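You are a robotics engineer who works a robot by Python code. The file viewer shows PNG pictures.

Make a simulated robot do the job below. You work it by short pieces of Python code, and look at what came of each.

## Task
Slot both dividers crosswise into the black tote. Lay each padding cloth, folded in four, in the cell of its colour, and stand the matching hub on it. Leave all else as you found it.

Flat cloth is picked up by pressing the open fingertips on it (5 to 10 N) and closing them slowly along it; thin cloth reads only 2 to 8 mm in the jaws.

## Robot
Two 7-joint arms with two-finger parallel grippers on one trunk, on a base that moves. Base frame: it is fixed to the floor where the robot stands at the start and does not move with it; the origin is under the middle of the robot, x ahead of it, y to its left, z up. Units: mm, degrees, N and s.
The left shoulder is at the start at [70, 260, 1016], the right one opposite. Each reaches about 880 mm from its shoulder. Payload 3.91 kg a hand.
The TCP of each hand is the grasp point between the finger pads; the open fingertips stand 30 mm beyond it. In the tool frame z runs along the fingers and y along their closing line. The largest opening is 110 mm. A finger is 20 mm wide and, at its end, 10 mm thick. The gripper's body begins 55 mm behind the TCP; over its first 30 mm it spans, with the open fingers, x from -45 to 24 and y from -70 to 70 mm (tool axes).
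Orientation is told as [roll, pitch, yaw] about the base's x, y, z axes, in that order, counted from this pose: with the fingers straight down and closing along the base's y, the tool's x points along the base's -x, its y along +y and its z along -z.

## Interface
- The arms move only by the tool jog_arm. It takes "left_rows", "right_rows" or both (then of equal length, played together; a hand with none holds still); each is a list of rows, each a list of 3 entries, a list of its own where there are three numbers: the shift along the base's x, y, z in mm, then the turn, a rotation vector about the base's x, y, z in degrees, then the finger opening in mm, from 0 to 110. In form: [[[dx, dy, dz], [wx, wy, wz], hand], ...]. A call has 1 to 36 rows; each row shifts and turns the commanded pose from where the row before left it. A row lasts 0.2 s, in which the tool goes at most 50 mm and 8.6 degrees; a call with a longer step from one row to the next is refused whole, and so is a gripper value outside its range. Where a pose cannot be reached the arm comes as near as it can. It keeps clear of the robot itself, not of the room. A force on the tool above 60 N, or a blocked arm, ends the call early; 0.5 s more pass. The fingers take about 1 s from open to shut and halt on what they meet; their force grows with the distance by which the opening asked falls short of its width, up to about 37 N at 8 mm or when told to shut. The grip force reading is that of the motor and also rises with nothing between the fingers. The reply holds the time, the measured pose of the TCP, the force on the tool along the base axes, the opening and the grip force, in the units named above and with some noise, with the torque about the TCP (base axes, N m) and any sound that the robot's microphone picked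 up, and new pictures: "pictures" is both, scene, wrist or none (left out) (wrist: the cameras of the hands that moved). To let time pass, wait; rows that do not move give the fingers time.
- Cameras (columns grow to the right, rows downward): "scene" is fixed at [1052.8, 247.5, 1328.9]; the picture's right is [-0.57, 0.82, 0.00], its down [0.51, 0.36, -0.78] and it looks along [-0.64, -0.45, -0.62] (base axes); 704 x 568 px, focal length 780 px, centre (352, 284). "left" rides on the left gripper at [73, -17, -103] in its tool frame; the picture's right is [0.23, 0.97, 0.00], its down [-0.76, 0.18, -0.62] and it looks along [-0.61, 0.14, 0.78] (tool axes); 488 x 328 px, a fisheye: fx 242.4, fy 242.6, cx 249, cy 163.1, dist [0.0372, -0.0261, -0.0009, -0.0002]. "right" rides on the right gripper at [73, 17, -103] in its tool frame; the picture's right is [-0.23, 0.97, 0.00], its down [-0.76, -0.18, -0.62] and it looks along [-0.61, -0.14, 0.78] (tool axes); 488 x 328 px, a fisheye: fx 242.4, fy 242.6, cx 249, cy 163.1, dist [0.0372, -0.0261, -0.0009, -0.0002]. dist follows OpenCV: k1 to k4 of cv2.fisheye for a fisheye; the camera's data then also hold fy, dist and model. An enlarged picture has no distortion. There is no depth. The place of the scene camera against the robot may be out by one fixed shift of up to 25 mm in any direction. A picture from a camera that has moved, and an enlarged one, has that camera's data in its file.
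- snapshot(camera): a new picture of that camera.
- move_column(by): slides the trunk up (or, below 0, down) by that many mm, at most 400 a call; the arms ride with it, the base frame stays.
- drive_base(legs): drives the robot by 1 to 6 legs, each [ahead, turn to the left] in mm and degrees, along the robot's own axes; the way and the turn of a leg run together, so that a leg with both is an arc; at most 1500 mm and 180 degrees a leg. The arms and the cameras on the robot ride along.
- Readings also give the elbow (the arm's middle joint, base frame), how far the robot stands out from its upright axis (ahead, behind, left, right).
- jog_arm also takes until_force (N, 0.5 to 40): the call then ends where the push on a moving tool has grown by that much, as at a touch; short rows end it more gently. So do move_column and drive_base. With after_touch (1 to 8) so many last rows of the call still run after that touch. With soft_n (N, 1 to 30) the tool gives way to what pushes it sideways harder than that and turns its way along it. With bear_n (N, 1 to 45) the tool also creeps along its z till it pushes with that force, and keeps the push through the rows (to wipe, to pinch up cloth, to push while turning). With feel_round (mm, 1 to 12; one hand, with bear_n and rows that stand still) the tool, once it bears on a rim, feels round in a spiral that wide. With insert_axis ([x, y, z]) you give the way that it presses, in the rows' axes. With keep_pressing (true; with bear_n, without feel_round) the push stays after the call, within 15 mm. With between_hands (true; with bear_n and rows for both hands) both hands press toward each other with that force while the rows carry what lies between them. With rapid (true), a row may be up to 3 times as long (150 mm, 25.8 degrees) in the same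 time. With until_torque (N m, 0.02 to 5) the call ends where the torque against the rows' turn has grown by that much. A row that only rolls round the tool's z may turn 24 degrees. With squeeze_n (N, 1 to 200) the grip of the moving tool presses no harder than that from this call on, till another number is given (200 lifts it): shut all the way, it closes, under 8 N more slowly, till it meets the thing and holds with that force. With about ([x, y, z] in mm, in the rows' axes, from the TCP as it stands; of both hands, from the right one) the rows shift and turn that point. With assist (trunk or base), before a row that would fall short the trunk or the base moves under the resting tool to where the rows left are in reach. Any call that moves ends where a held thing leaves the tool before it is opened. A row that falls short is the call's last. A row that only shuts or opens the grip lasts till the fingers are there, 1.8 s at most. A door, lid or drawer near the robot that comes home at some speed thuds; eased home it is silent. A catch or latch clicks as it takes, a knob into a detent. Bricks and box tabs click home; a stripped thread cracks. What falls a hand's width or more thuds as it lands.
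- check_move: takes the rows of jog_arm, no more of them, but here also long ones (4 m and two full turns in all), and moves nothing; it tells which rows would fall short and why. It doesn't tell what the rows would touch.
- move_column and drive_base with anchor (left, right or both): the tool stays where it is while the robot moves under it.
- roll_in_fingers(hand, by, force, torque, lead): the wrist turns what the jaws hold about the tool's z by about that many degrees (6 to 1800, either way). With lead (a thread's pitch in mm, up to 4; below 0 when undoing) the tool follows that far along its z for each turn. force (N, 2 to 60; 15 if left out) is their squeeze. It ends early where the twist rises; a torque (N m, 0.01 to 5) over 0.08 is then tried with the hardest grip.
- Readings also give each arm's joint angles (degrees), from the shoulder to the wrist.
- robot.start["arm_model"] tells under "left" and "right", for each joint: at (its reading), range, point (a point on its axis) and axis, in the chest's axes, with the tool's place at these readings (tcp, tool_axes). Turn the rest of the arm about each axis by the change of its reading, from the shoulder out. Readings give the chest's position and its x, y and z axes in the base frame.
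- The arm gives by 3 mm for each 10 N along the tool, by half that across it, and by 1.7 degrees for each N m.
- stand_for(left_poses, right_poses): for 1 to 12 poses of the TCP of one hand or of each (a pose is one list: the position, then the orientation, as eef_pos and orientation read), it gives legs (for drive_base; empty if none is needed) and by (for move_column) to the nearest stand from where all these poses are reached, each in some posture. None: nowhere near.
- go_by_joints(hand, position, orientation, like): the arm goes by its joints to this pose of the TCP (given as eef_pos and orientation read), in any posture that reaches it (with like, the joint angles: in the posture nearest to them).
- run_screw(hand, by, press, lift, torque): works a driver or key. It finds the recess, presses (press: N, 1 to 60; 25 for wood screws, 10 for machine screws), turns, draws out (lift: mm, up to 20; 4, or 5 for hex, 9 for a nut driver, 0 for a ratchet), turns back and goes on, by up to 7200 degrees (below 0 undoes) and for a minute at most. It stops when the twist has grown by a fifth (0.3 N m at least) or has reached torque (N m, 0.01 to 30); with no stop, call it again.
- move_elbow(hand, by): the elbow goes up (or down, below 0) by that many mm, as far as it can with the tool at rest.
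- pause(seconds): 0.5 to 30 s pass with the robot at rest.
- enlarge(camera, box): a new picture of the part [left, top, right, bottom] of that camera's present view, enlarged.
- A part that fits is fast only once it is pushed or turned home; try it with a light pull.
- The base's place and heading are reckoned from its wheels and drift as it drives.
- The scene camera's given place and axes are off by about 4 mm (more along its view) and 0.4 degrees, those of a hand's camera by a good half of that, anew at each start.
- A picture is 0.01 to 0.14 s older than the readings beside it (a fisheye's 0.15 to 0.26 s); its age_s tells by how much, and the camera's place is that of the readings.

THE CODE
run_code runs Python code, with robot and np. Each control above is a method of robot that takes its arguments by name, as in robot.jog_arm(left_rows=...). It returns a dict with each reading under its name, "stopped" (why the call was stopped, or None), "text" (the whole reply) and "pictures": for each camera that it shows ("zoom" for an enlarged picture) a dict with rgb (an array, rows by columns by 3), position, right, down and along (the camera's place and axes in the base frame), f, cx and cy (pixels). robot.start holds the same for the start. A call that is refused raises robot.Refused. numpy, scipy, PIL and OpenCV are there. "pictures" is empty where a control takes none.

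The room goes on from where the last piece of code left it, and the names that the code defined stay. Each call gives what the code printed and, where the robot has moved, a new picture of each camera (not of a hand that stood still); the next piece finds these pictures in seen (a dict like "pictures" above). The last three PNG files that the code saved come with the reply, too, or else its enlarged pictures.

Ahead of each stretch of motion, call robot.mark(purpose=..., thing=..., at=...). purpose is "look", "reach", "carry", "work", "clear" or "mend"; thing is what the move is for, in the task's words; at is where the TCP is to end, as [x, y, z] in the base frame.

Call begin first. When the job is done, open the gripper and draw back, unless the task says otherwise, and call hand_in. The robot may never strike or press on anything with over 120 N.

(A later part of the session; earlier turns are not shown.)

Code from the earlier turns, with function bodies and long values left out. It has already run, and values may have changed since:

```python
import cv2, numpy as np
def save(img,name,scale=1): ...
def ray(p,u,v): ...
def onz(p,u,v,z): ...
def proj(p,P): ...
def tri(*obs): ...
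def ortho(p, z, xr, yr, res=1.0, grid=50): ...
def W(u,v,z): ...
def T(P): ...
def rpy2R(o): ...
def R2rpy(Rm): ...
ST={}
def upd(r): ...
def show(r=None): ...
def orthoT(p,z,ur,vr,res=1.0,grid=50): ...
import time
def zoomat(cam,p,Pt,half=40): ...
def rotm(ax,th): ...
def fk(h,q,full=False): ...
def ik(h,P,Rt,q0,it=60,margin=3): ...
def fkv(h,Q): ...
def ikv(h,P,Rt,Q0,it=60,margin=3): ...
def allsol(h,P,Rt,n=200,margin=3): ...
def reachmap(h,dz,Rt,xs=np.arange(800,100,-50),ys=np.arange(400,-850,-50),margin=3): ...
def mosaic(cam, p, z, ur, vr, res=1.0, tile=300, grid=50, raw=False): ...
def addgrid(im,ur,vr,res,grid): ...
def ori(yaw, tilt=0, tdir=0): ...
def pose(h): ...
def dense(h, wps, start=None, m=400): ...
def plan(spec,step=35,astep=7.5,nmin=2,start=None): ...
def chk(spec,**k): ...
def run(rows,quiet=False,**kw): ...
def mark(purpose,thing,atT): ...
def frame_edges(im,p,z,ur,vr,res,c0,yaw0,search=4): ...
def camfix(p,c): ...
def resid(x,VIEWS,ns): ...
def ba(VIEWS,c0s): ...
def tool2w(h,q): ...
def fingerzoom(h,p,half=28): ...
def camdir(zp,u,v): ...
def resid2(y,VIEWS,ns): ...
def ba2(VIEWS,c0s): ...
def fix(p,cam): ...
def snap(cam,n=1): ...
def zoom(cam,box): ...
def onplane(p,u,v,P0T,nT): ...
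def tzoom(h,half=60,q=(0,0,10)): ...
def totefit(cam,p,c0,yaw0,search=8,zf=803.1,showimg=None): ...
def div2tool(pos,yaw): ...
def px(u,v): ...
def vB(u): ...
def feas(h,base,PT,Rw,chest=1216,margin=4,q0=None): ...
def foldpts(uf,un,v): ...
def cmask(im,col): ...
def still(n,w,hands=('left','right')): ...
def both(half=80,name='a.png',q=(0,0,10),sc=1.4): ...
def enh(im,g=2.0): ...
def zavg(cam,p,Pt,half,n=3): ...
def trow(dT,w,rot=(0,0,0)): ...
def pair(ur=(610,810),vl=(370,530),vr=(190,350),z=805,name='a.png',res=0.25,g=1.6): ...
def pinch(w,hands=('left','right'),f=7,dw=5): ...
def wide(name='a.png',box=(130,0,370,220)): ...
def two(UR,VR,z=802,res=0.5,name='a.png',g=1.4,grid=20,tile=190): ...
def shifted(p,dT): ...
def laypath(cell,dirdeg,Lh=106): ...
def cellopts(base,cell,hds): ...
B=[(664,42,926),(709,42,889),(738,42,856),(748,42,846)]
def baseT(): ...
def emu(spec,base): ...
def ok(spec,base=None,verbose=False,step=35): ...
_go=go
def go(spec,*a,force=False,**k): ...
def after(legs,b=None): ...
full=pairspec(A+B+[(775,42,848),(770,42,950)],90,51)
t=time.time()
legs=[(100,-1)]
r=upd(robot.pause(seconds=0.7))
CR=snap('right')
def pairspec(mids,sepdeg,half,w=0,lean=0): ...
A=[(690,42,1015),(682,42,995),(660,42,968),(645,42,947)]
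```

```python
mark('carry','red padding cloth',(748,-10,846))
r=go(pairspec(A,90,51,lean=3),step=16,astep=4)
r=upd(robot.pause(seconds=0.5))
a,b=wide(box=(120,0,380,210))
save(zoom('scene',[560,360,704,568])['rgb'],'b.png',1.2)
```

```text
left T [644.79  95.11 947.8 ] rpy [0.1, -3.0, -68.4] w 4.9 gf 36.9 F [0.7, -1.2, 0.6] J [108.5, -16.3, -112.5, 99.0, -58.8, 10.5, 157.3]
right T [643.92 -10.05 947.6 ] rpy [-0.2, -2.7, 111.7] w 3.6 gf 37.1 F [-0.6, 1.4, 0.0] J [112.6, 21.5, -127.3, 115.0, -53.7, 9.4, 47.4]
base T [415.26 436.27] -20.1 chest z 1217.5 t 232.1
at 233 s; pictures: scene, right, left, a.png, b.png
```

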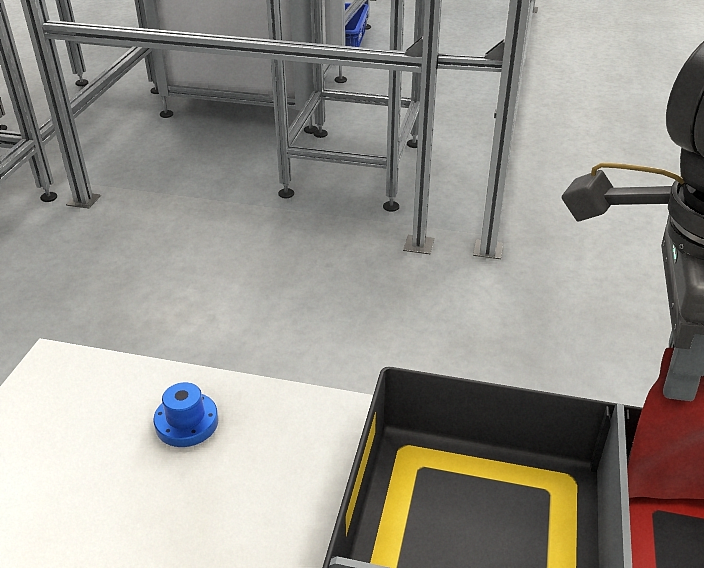

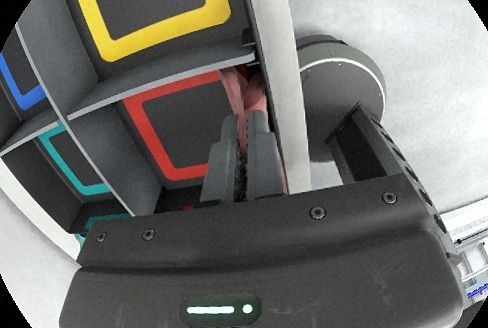

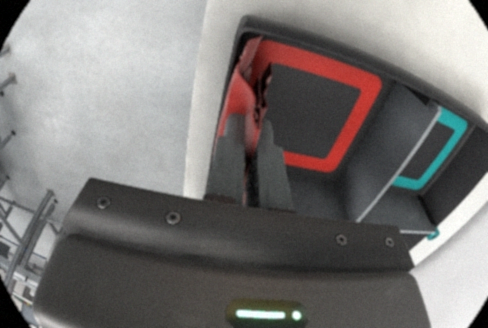

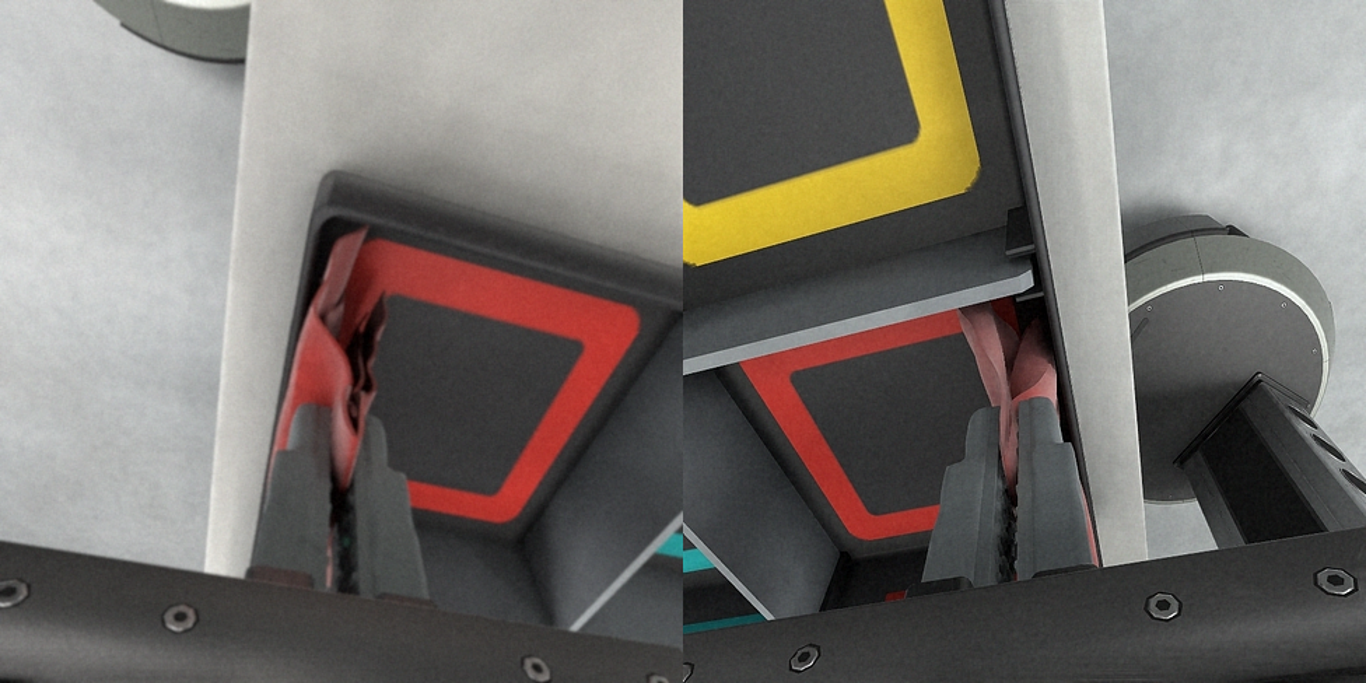

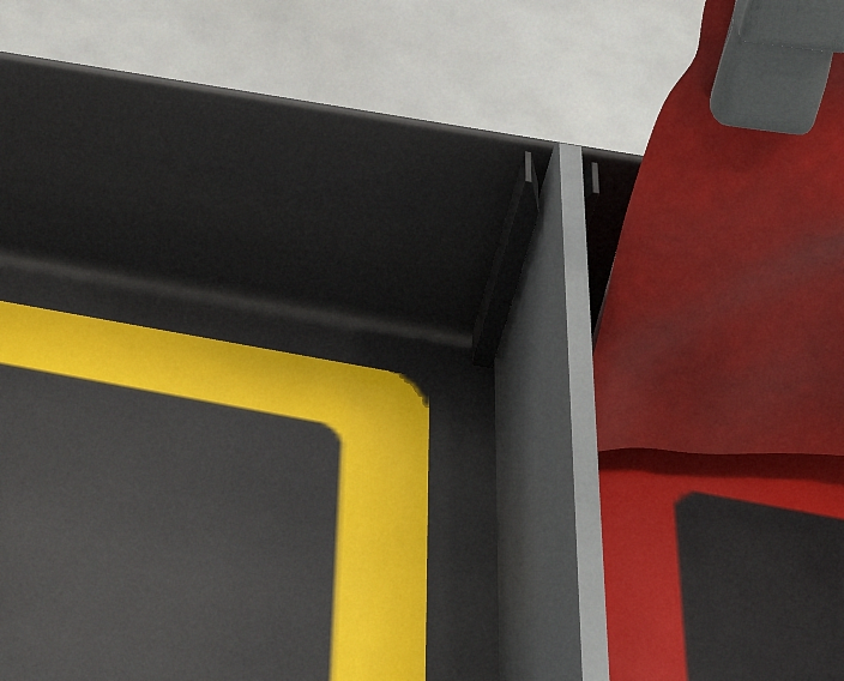

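```python
B=[(662,43,940),(685,44,921),(718,45,888),(747,46,859),(757,46,848)]
r=go(pairspec(B,90,51,lean=3),step=13,astep=4)
r=upd(robot.pause(seconds=0.5))
a,b=wide(box=(90,0,410,220))
```

```text
left T [756.27  98.52 848.9 ] rpy [0.1, -3.1, -68.4] w 4.9 gf 36.9 F [0.0, -0.9, 2.4] J [95.8, -6.7, -122.5, 89.4, -54.9, 3.8, 138.1]
right T [756.72  -6.31 847.9 ] rpy [0.0, -3.2, 111.6] w 3.6 gf 37.9 F [-0.6, 0.6, 0.4] J [96.2, 6.4, -126.8, 82.7, -52.9, 13.0, 36.3]
base T [415.26 436.27] -20.1 chest z 1217.4 t 235.6
at 236 s; pictures: scene, right, left, a.png
```

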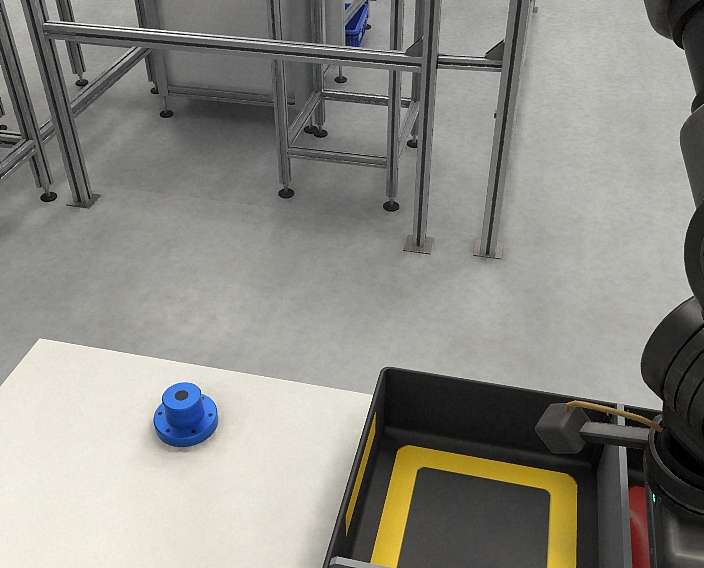

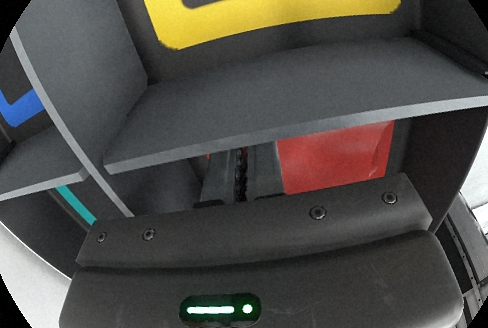

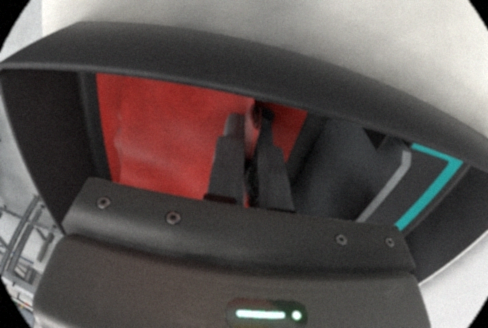

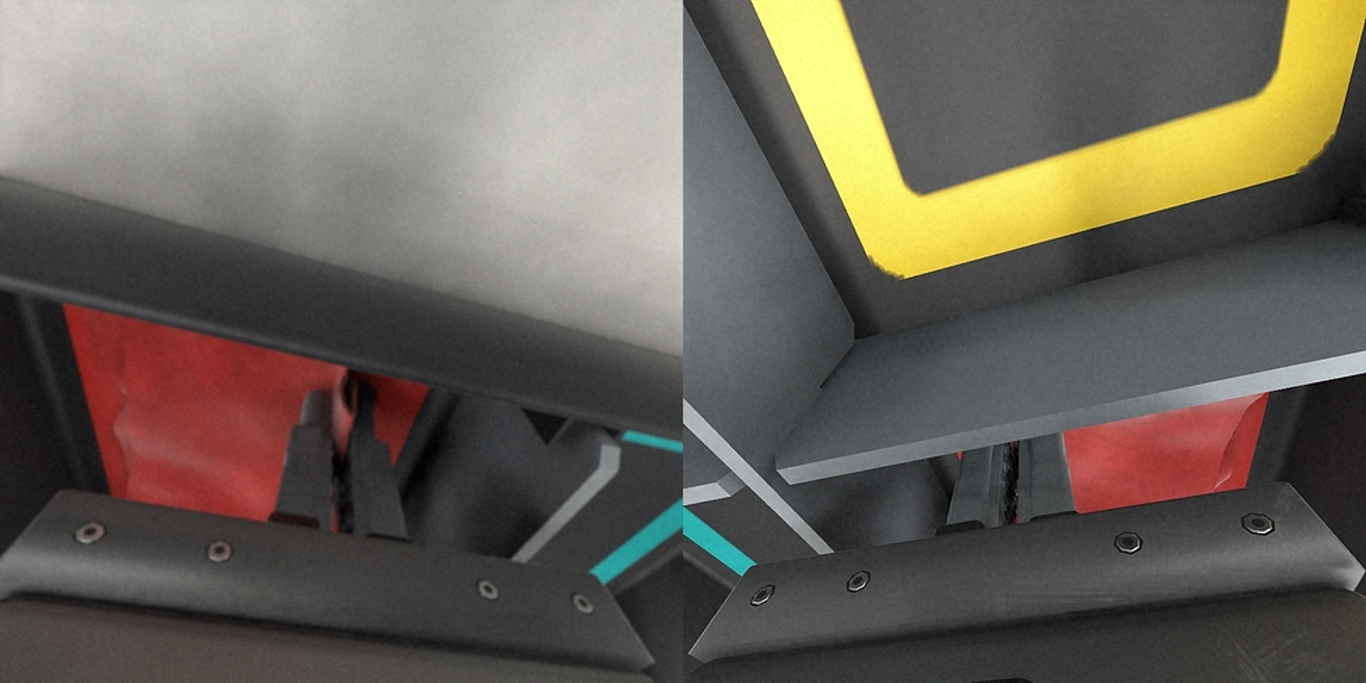

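```python
mark('clear','red padding cloth',(770,-25,960))
r=go(pairspec([(768,46,850,22),(780,46,854,24),(781,46,875,24)],90,51,lean=3),step=6,quiet=True)
spec={'right':[((779,-10,925),ori(90,2,90),30),((740,-40,975),ori(90),60)],'left':[((779,102,925),ori(-90,2,-90),30),((740,135,975),ori(-90),60)]}
r=go(spec,step=25)
r=upd(robot.pause(seconds=0.5))
mm=two((615,830),(-55,165),z=806,res=0.32,grid=20,tile=220,g=1.8)
```

```text
left T [740.19 135.32 975.2 ] rpy [-0.1, -0.1, -68.3] w 60.1 gf 0.1 F [-0.1, -0.6, 0.0] J [110.3, -2.2, -112.5, 104.4, -62.5, 14.0, 147.7]
right T [739.18 -40.02 975.2 ] rpy [0.0, -0.1, 111.7] w 60.3 gf 0.0 F [0.1, 0.2, 0.2] J [111.2, 11.8, -124.0, 91.5, -60.1, 20.0, 36.9]
base T [415.36 436.23] -20.1 chest z 1216.9 t 239.8
at 240 s; pictures: scene, right, left, a.png
```

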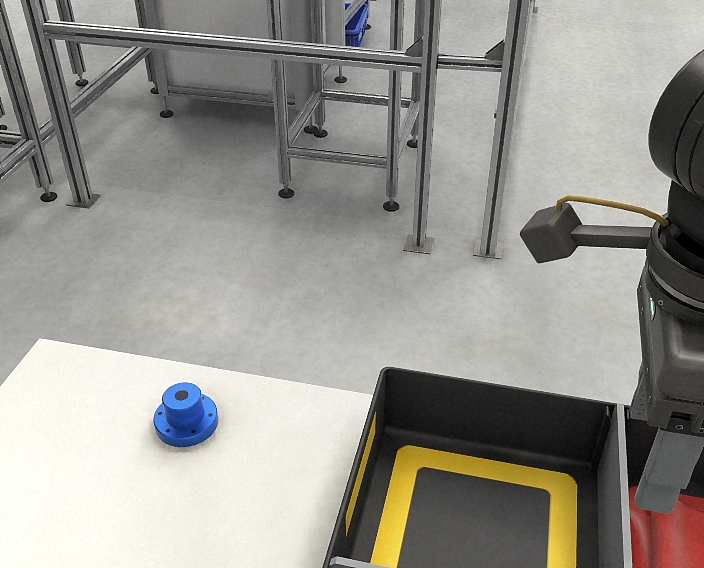

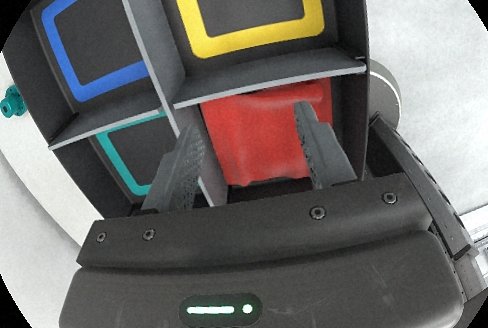

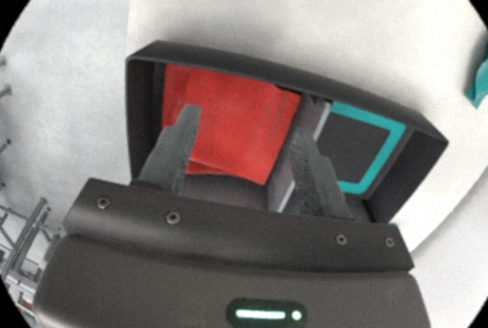

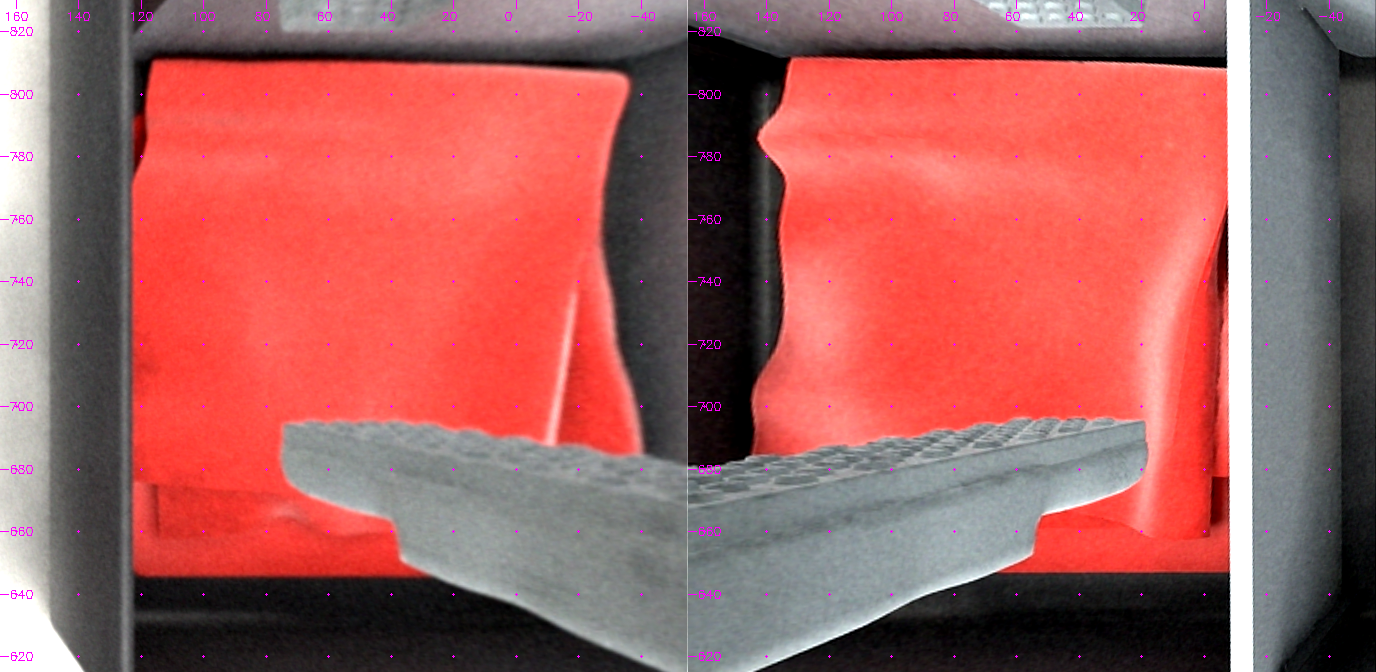

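```python
CELL={'red':(721.5,54),'teal':(910,54),'yellow':(721.5,-134),'blue':(910,-134)}
def layspec(cell,sepdeg,laydeg,lean=3,half=52,off=0):
    d=np.array([np.cos(np.radians(laydeg)),np.sin(np.radians(laydeg))]);sv=np.array([np.cos(np.radians(sepdeg)),np.sin(np.radians(sepdeg))])
    pts=[(70,1042),(60,1015),(52,995),(30,968),(14,947),(31,940),(54,921),(87,888),(116,859),(126,848),(150,854),(150,930)]
    return pairspec([tuple(np.array(cell)+d*(s-92)+sv*off)+(z,) for s,z in pts],sepdeg,half,lean=lean)
t=time.time()
for base in((440,250),(470,220),(470,170),(430,170)):
  for nm in('yellow','teal','blue'):
    c=np.array(CELL[nm]);a0=np.degrees(np.arctan2(c[1]-base[1],c[0]-base[0]))
    res=[]
    for sepdeg in(90,0):
      if abs(sepdeg-90-a0)>56: continue
      for lay in(sepdeg-90,sepdeg+90):
        g=[int(round(a0+d)) for d in(-8,-4,0,4,8) if ok(layspec(c,sepdeg,lay),(*base,a0+d))]
        if g: res.append((sepdeg,lay,g))
    print(base,nm,int(np.hypot(*(c-base))),res)
print(time.time()-t)
```

```text
(440, 250) yellow 476 [(90, 0, [-50, -46]), (90, 180, [-58, -54, -50, -46]), (0, -90, [-62, -58, -54, -50, -46]), (0, 90, [-62, -58, -54, -50, -46])]
(440, 250) teal 509 [(90, 0, [-31, -27, -23, -19, -15]), (90, 180, [-31, -27, -23, -19, -15])]
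(440, 250) blue 606 [(90, 0, [-31])]
(470, 220) yellow 434 [(90, 0, [-47]), (90, 180, [-51, -47]), (0, -90, [-63, -59, -55, -51, -47]), (0, 90, [-63, -59, -55, -51, -47])]
(470, 220) teal 470 [(90, 0, [-29, -25, -21, -17, -13]), (90, 180, [-29, -25, -21, -17, -13])]
(470, 220) blue 564 [(90, 0, [-39, -35, -31]), (90, 180, [-35, -31]), (0, -90, [-47, -43]), (0, 90, [-47, -43])]
(470, 170) yellow 394 [(90, 180, [-42]), (0, -90, [-58, -54]), (0, 90, [-58, -54, -50])]
(470, 170) teal 455 [(90, 0, [-23, -19, -15, -11, -7]), (90, 180, [-23, -19, -15, -11, -7])]
(470, 170) blue 534 [(90, 0, [-39, -35, -31, -27]), (90, 180, [-39, -35, -31, -27]), (0, -90, [-43, -39, -35]), (0, 90, [-43, -39, -35])]
(430, 170) yellow 421 [(90, 0, [-42, -38]), (90, 180, [-46, -42, -38]), (0, -90, [-54, -50, -46]), (0, 90, [-54, -50, -46, -42])]
(430, 170) teal 493 [(90, 0, [-22, -18, -14, -10, -6]), (90, 180, [-22, -18, -14, -10, -6])]
(430, 170) blue 568 [(90, 0, [-32, -28, -24]), (90, 180, [-32, -28, -24])]
32.25763273239136
at 240 s; pictures: scene
```

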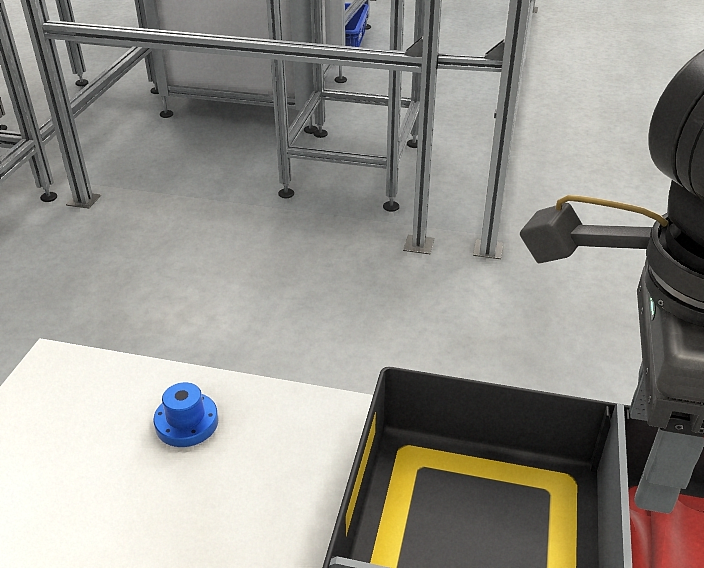

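```python
legs=[(0,74.7)];nb=after(legs)
spec={'right':[((870,640,985),ori(170),50),((895,690,985),ori(180),42)],'left':[((715,760,985),ori(-100),50),((690,700,985),ori(-180),42)]}
print(ok({'right':spec['right']+[((895,690,836),None,42)],'left':spec['left']+[((642,693,836),None,42)]},nb,verbose=True))
mark('reach','yellow padding cloth',(895,690,836))
r=go(emu(spec,nb),step=35,quiet=True)
r=upd(robot.drive_base(legs=[list(l) for l in legs]))
r=upd(robot.pause(seconds=0.7));show(r)
mm=two((590,950),(510,880),res=0.55,grid=50)
```

```text
True
left T [684.71 699.57 984.3 ] rpy [-0.2, -0.1, -158.8] w 44.2 gf 0.1 F [-0.1, -0.1, 0.2] J [119.4, 4.7, -120.0, 128.6, -51.6, 7.7, -4.5]
right T [889.46 688.63 985.5 ] rpy [0.0, -0.1, -158.7] w 41.3 gf 0.1 F [-0.3, -0.1, 0.0] J [111.3, 0.9, -120.5, 87.7, -60.6, 22.5, 29.8]
base T [414.44 432.29] 54.2 chest z 1217.6 t 249.7
at 250 s; pictures: scene, right, left, a.png
```

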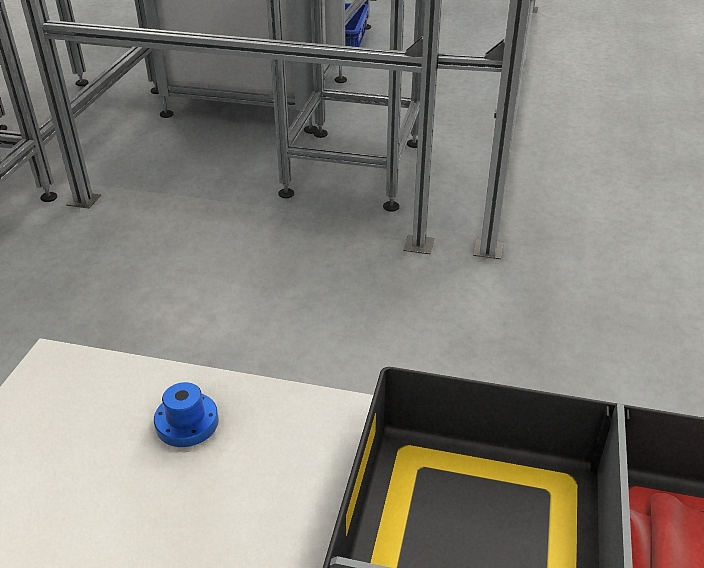

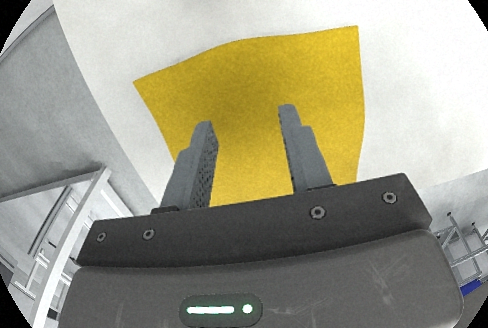

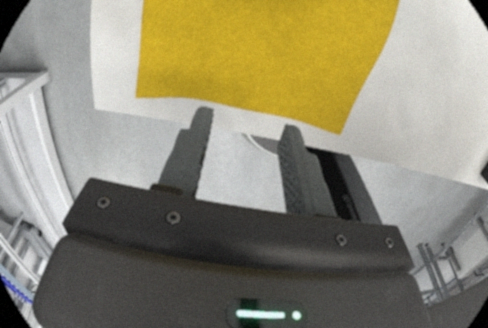

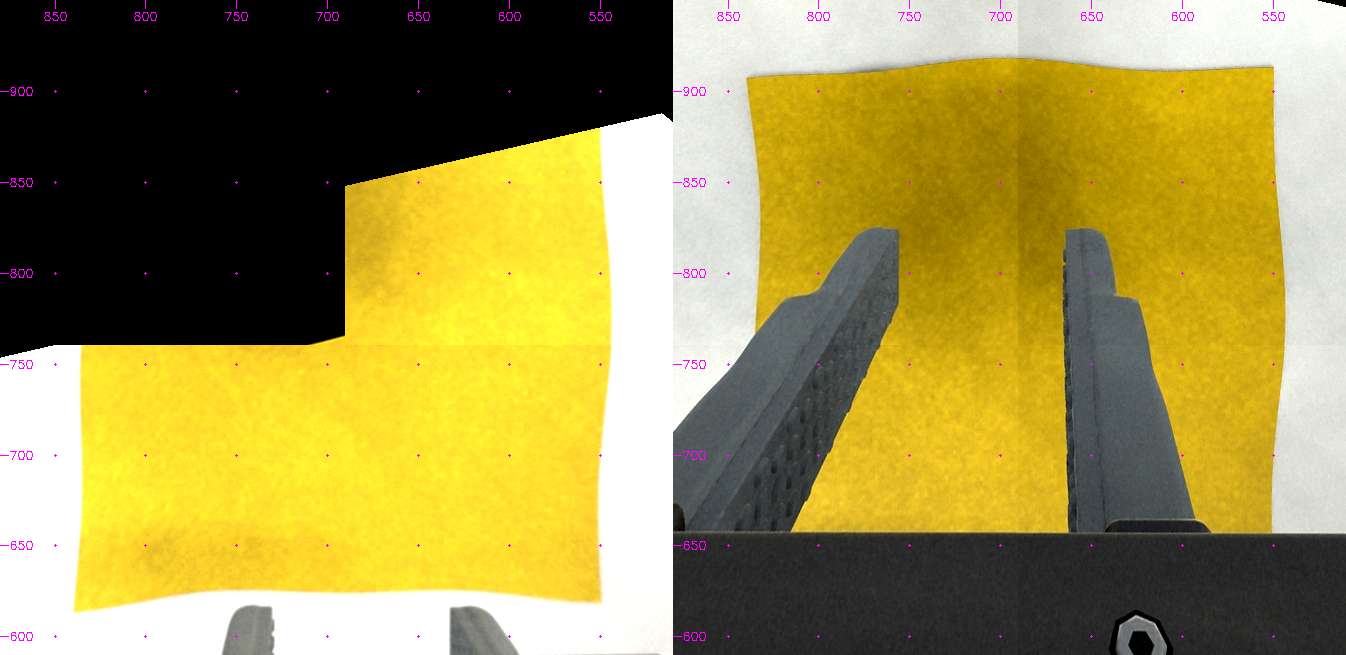

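```python
def vec(deg): return np.array([np.cos(np.radians(deg)),np.sin(np.radians(deg)),0])
def pair2(mids,half,yoffL=0,yoffR=0):
    out={'right':[],'left':[]}
    for p,sd,w in mids:
        out['right'].append((np.array(p,float)-half*vec(sd),ori(sd+yoffR),w));out['left'].append((np.array(p,float)+half*vec(sd),ori(sd-180+yoffL),w))
    return out
def cat(*specs): return {h:sum([list(s[h]) for s in specs],[]) for h in specs[0]}
C=np.array([800,680,0.]);SD=195;d=vec(285)
down=pair2([((771.5,694.5,880),180,42),((771.5,694.5,836),180,42)],129.5,180)
up=pair2([((772,700,900),181,0),(C-73*d+[0,0,982],SD,0)],129.5,180)
lay=pair2([(C-50*d+[0,0,961],SD,0),(C+43*d+[0,0,870],SD,0),(C+66*d+[0,0,843],SD,0)],129.5,180)
rel=pair2([(C+79*d+[0,0,843],SD,24),(C+97*d+[0,0,846],SD,30)],129.5,180)
print(ok(cat(down,up,lay,rel),step=20,verbose=True))
mark('reach','yellow padding cloth',down['right'][-1][0])
r=go(down,step=30,quiet=True)
mark('work','yellow padding cloth',up['right'][-1][0])
r=run(still(0,[42]*5+[36,30,24,18,12,6,0,0]),bear_n=7)
if min(ST['left_width'],ST['right_width'])>1.2:
    r=go(up,step=22);r=upd(robot.pause(seconds=0.5))
a,b=wide()
```

```text
True
left T [641.59 693.62 831.6 ] rpy [0.1, 0.0, -158.4] w 2.1 gf 37.4 F [0.2, -1.8, 8.6] J [95.4, 2.2, -128.9, 126.0, -54.2, -16.8, -6.2]
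right T [900.86 694.87 831.4 ] rpy [-0.2, 0.2, -158.6] w 2.3 gf 37.2 F [0.0, 0.1, 6.3] J [92.7, -2.3, -125.5, 74.4, -55.9, 11.5, 22.3]
base T [414.44 432.29] 54.2 chest z 1217.9 t 255.0
left T [656.44 717.54 979.6 ] rpy [0.0, 0.1, -143.3] w 2.1 gf 36.8 F [0.6, -0.1, 0.1] J [116.6, 10.0, -117.6, 134.3, -56.1, 4.2, 11.6]
right T [905.64 783.54 978.5 ] rpy [0.2, -0.3, -143.2] w 2.1 gf 36.6 F [0.0, 0.0, 0.0] J [105.9, -16.5, -128.3, 52.9, -62.9, 37.6, 0.8]
base T [414.4 432.2] 54.2 chest z 1217.5 t 258.1
at 259 s; pictures: scene, right, left, a.png
```

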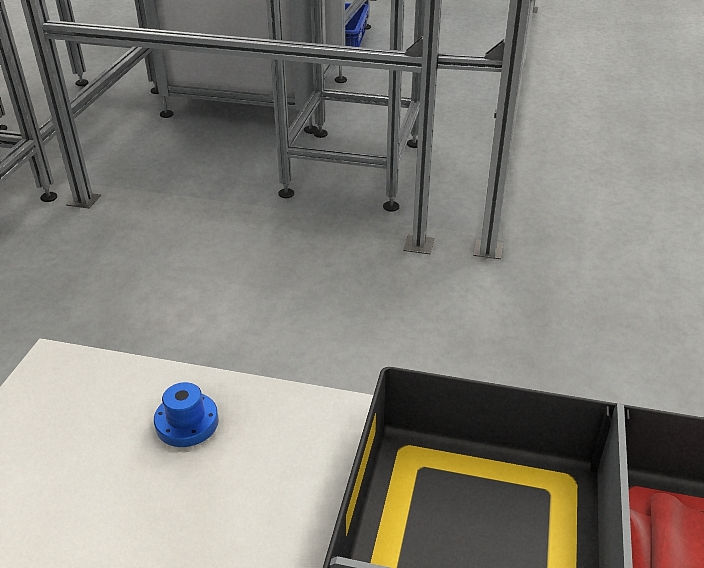

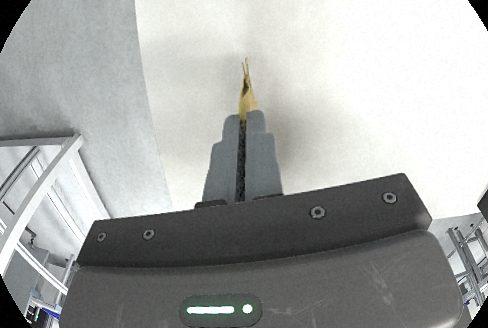

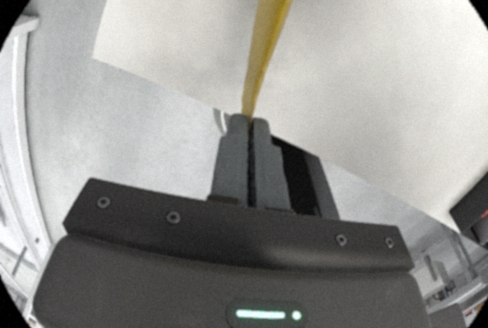

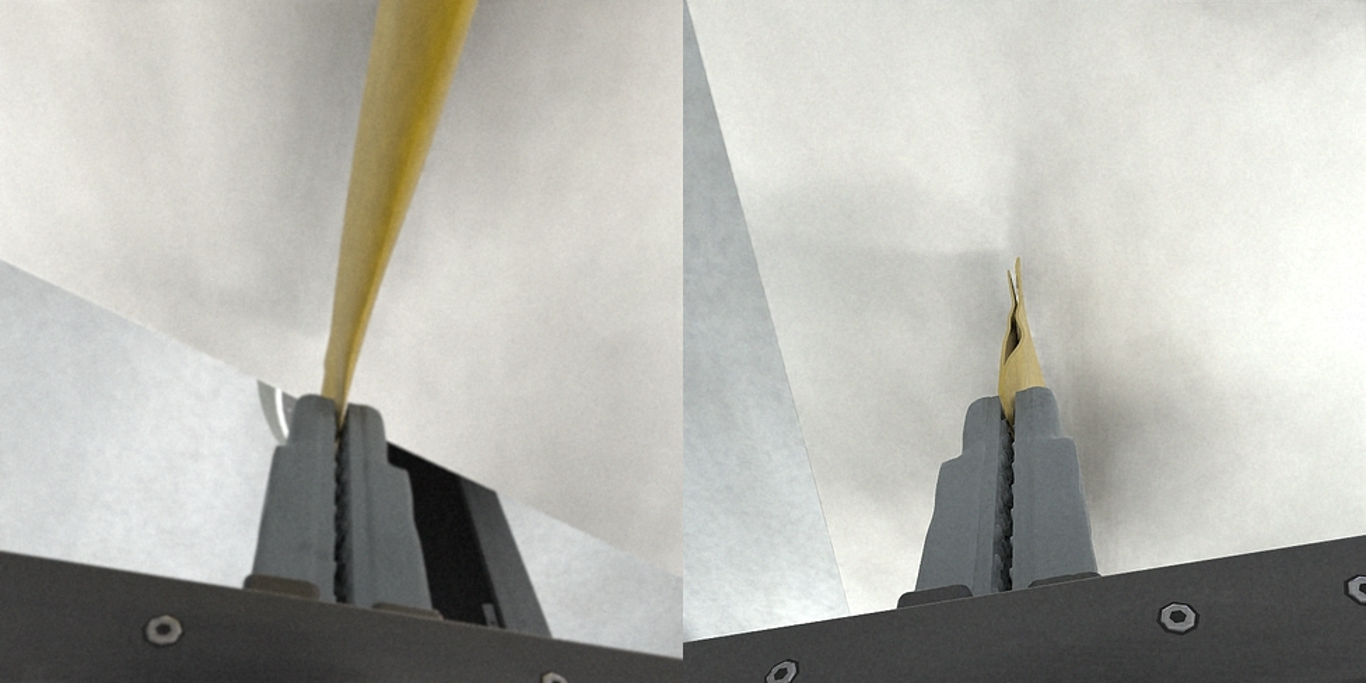

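```python
mark('work','yellow cloth: first fold',lay['right'][-1][0])
go(lay,step=16)
mark('clear','yellow cloth',rel['right'][-1][0])
go(rel,step=6)
# strip middle expected about C + d*(+35)?; hands to the middle
M=np.array([817,616,0.])-d*62   # fold edge at ~ (817,616)+; strip extends to -d side
print(M)
pR=M+d*55; pL=M-d*55
spec={'right':[(np.r_[rel['right'][-1][0][:2],890],None,50),(np.r_[pR[:2]+[35,0],925],ori(130),90),(np.r_[pR[:2],930],ori(105),104)],
      'left':[(np.r_[rel['left'][-1][0][:2],890],None,50),(np.r_[pL[:2]+[-40,0],925],ori(260),90),(np.r_[pL[:2],930],ori(285),104)]}
print(ok(spec,verbose=True))
```

```text
left T [691.73 583.1  843.1 ] rpy [-0.1, 0.0, -143.4] w 2.1 gf 36.7 F [0.4, 0.1, 1.7] J [92.6, -13.3, -117.9, 114.0, -62.7, -8.8, 16.8]
right T [942.36 649.18 843.1 ] rpy [0.2, 0.2, -143.3] w 2.1 gf 37.1 F [-0.5, -0.4, 0.5] J [95.0, 5.5, -126.2, 79.6, -55.6, 10.8, 3.5]
base T [414.44 432.29] 54.2 chest z 1217.8 t 262.8
left T [700.08 552.05 845.6 ] rpy [-0.1, -0.1, -143.4] w 29.1 gf 0.0 F [0.3, -0.1, 0.3] J [91.5, -17.2, -115.0, 110.2, -65.5, -7.2, 17.8]
right T [950.26 620.24 845.9 ] rpy [-0.4, -0.3, -143.3] w 29.1 gf 0.0 F [0.0, -0.1, 0.1] J [96.0, 10.4, -126.1, 84.9, -55.2, 9.1, 3.0]
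base T [414.44 432.29] 54.2 chest z 1216.1 t 264.5
[800.95 675.89   0.  ]
True
at 265 s; pictures: scene, right, left
```

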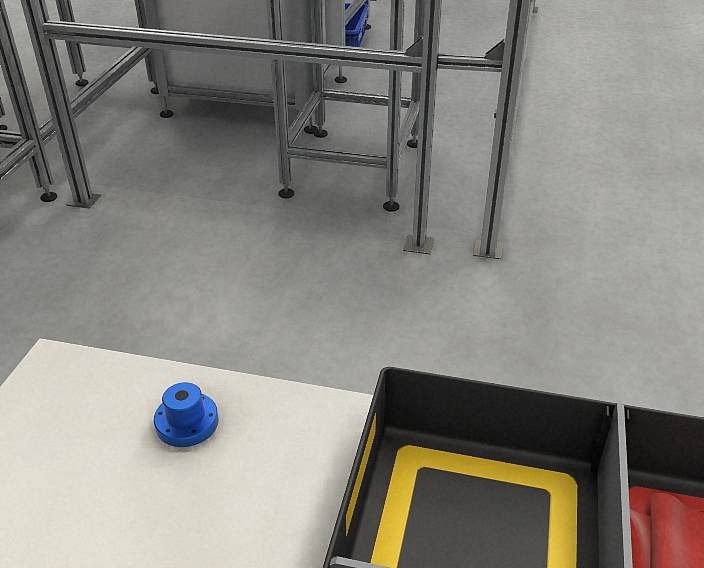

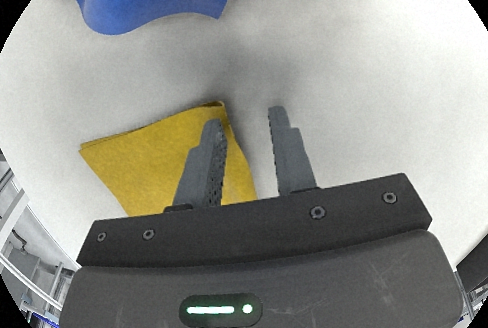

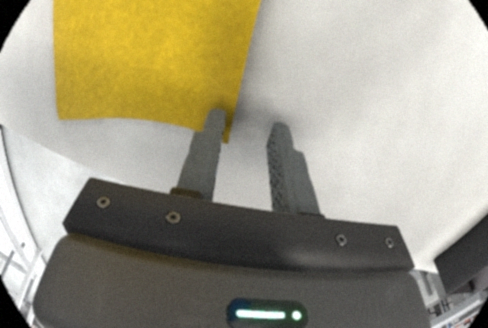

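```python
mark('reach','yellow cloth: middle of the strip',spec['right'][-1][0])
go(spec)
robot.pause(0.6)
two((620,1000),(520,840),res=0.7)
```

```text
left T [786.79 729.49 930.  ] rpy [-0.1, -0.1, -53.6] w 105.0 gf 0.1 F [0.2, -0.3, 0.3] J [99.4, 5.9, -108.7, 100.5, -70.9, 6.1, 76.2]
right T [815.39 622.98 930.4 ] rpy [0.4, 0.1, 126.4] w 102.2 gf 0.1 F [0.0, -0.1, 0.1] J [100.2, 7.4, -108.9, 109.3, -70.1, 4.2, 118.9]
base T [414.44 432.29] 54.2 chest z 1217.4 t 268.0
Traceback (most recent call last):
  File "code101", line 3, in <module>
    robot.pause(0.6)
    ~~~~~~~~~~~^^^^^
TypeError: Robot.__getattr__.<locals>.call() takes 0 positional arguments but 1 was given
at 268 s; pictures: scene, right, left
```

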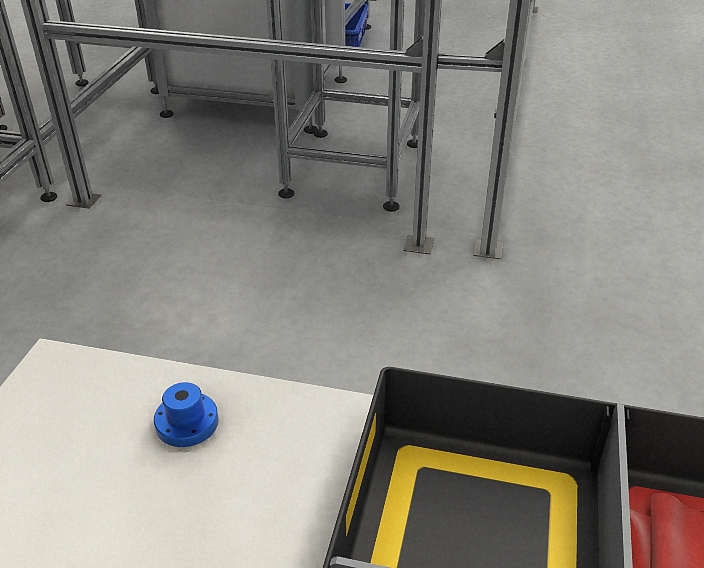

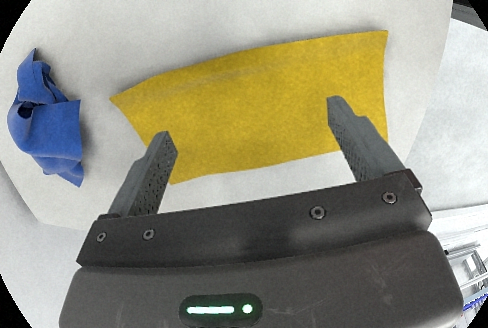

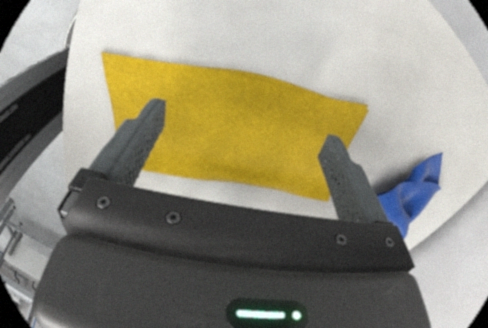

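```python
robot.pause(seconds=0.6)
two((620,1000),(520,840),res=0.7)
```

```text
at 269 s; pictures: scene, a.png
```

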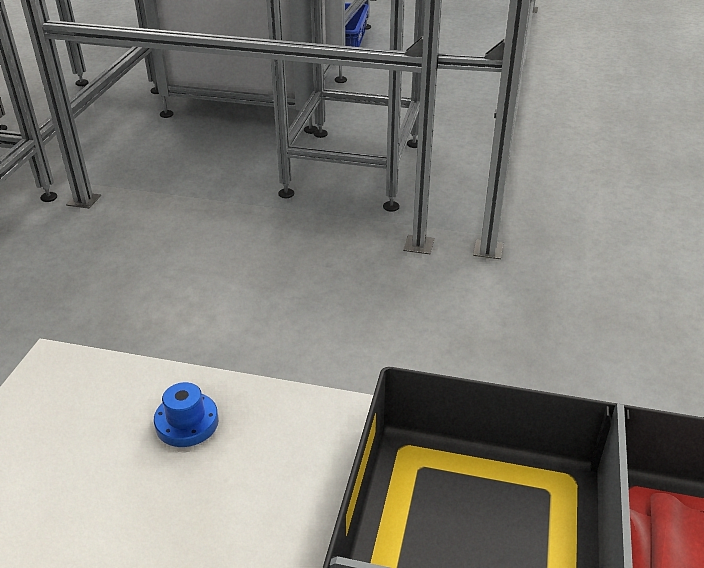

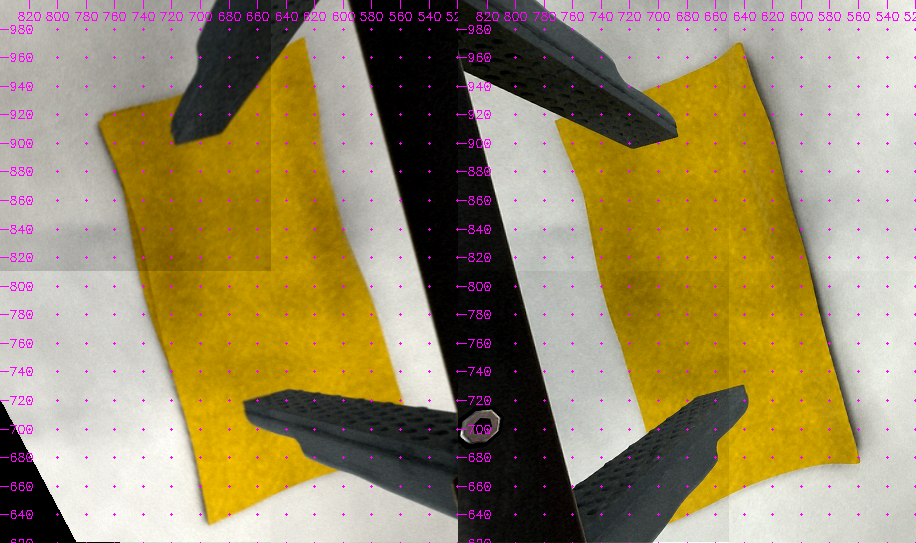

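```python
pL=np.array([783,713.5]); pR=np.array([818,615.5])
mark('reach','yellow cloth: middle of the strip',np.r_[pR,832])
go({'left':[(np.r_[pL,880],ori(288),100),(np.r_[pL,837],ori(288),100)],'right':[(np.r_[pR,880],ori(108),100),(np.r_[pR,837],ori(108),100)]},step=25,quiet=True)
mark('work','yellow cloth: pinch up',np.r_[pR,832])
r=run(still(5,100),bear_n=8)
r=run(still(0,[92,84,76,68,60,52,44,36,28,20,12,6,0,0]),bear_n=8)
```

```text
left T [782.84 713.52 832.5 ] rpy [0.1, 0.1, -50.3] w 100.1 gf 0.4 F [0.0, -0.1, 8.0] J [88.8, 2.4, -114.4, 94.2, -65.8, -3.0, 76.8]
right T [817.76 615.38 831.7 ] rpy [0.0, 0.1, 129.5] w 99.1 gf 0.0 F [1.5, 0.2, 8.3] J [89.6, 6.4, -116.1, 102.9, -64.6, -6.0, 110.0]
base T [414.44 432.29] 54.2 chest z 1217.5 t 271.1
left T [783.21 712.84 832.5 ] rpy [0.5, 0.3, -50.1] w 4.2 gf 36.5 F [1.0, 0.1, 8.8] J [88.7, 2.2, -114.2, 94.3, -66.0, -3.5, 77.3]
right T [816.16 615.15 831.9 ] rpy [0.0, -0.2, 129.9] w 4.4 gf 36.7 F [-1.5, 0.4, 7.8] J [89.5, 6.6, -115.9, 103.3, -64.5, -6.3, 109.8]
base T [414.44 432.29] 54.2 chest z 1217.3 t 277.5
at 278 s; pictures: scene, right, left
```

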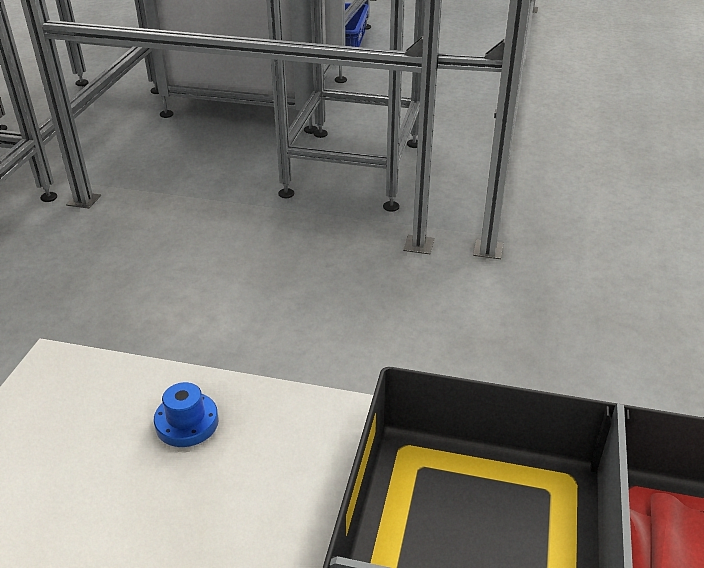

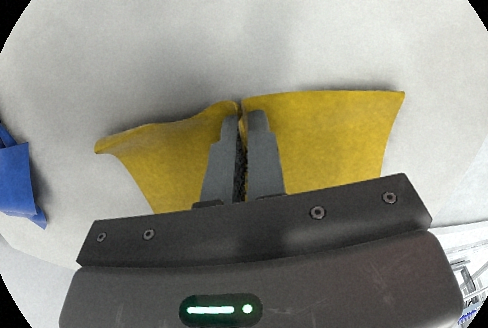

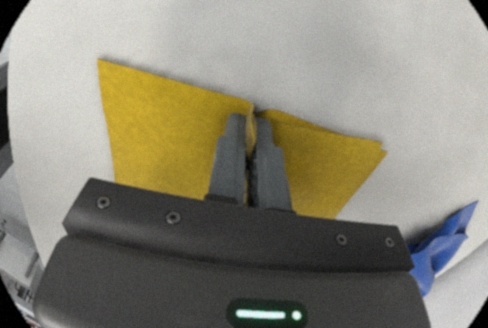

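```python
mid=(T(pose('left')[0])+T(pose('right')[0]))/2 if False else None
print(pose('left'),pose('right'))
```

```text
(array([783.21, 712.84, 832.5 ]), array([[-0.64,  0.77,  0.  ],
       [ 0.77,  0.64,  0.01],
       [ 0.01,  0.01, -1.  ]])) (array([816.16, 615.15, 831.9 ]), array([[ 0.64, -0.77, -0.  ],
       [-0.77, -0.64,  0.  ],
       [-0.  ,  0.  , -1.  ]]))
at 278 s; pictures: none, as the robot has not moved
```

```python
from scipy.optimize import least_squares
b0=baseT(); print(b0)
tgt=np.array([470,220,-55.])
def res(x): return after([[0,x[0]],[x[1],x[2]]])-tgt
s=least_squares(res,[-120,220,32]); LEG=[[0,float(s.x[0])],[float(s.x[1]),float(s.x[2])]]; print(LEG,after(LEG))
for lay_ in (90,-90):
    print(lay_,ok(layspec(CELL['yellow'],0,lay_),base=tgt,verbose=True))
mid=(pose('left')[0]+pose('right')[0])/2; half=np.linalg.norm(pose('left')[0]-pose('right')[0])/2; print(mid,half)
up=pairspec([(mid[0],mid[1],890),(mid[0],mid[1],960)],108.5,half)
pre=emu(pairspec([(721.5,-134,1050)],0,52,lean=3),tgt)
print(pre)
print(ok(cat(up,pre),verbose=True))
```

```text
[414.44 432.29  32.6 ]
[[0, -128.26772555560044], [224.11621347385042, 40.66772555560045]] [470. 220. -55.]
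90 True
-90 True
[799.69 663.99 832.2 ] 51.55000000000001
{'right': [(array([ 776.42,  615.22, 1050.  ]), array([[ 0.33, -0.94, -0.02],
       [-0.94, -0.33,  0.05],
       [-0.05,  0.  , -1.  ]]), 0)], 'left': [(array([ 780.9 ,  722.27, 1050.  ]), array([[-0.33,  0.94,  0.02],
       [ 0.94,  0.33, -0.05],
       [-0.05, -0.  , -1.  ]]), 0)]}
True
at 278 s; pictures: scene
```

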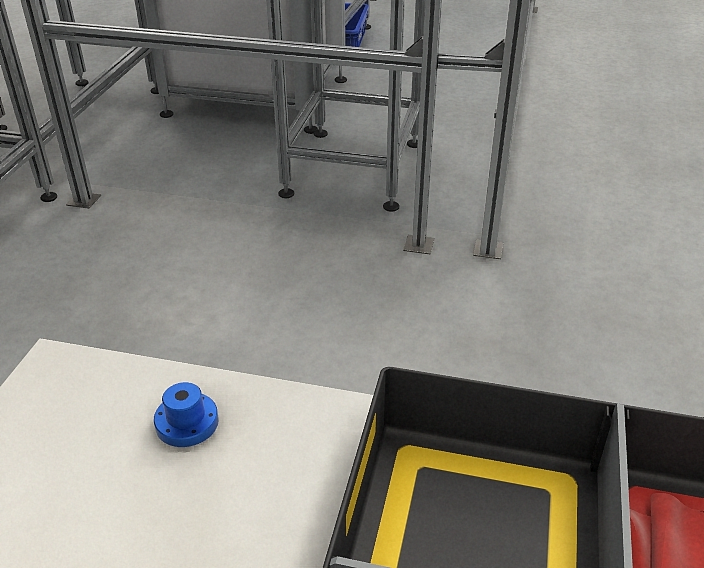

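```python
mark('carry','yellow cloth to the yellow cell',[721.5,-134,1050])
go(cat(up,pre),step=22)
robot.pause(seconds=0.6)
wide()
```

```text
left T [ 780.34  722.15 1047.  ] rpy [0.0, -3.2, -71.0] w 4.2 gf 36.8 F [1.6, -3.2, 0.7] J [113.6, 8.5, -104.6, 104.8, -70.4, 21.3, 61.9]
right T [ 777.87  615.68 1046.7 ] rpy [-0.3, -2.7, 109.2] w 4.4 gf 37.2 F [-1.3, 2.9, 0.0] J [114.4, 8.3, -100.1, 120.0, -70.9, 15.2, 147.8]
base T [414.44 432.29] 54.2 chest z 1217.4 t 280.2
at 281 s; pictures: scene, right, left, a.png
```

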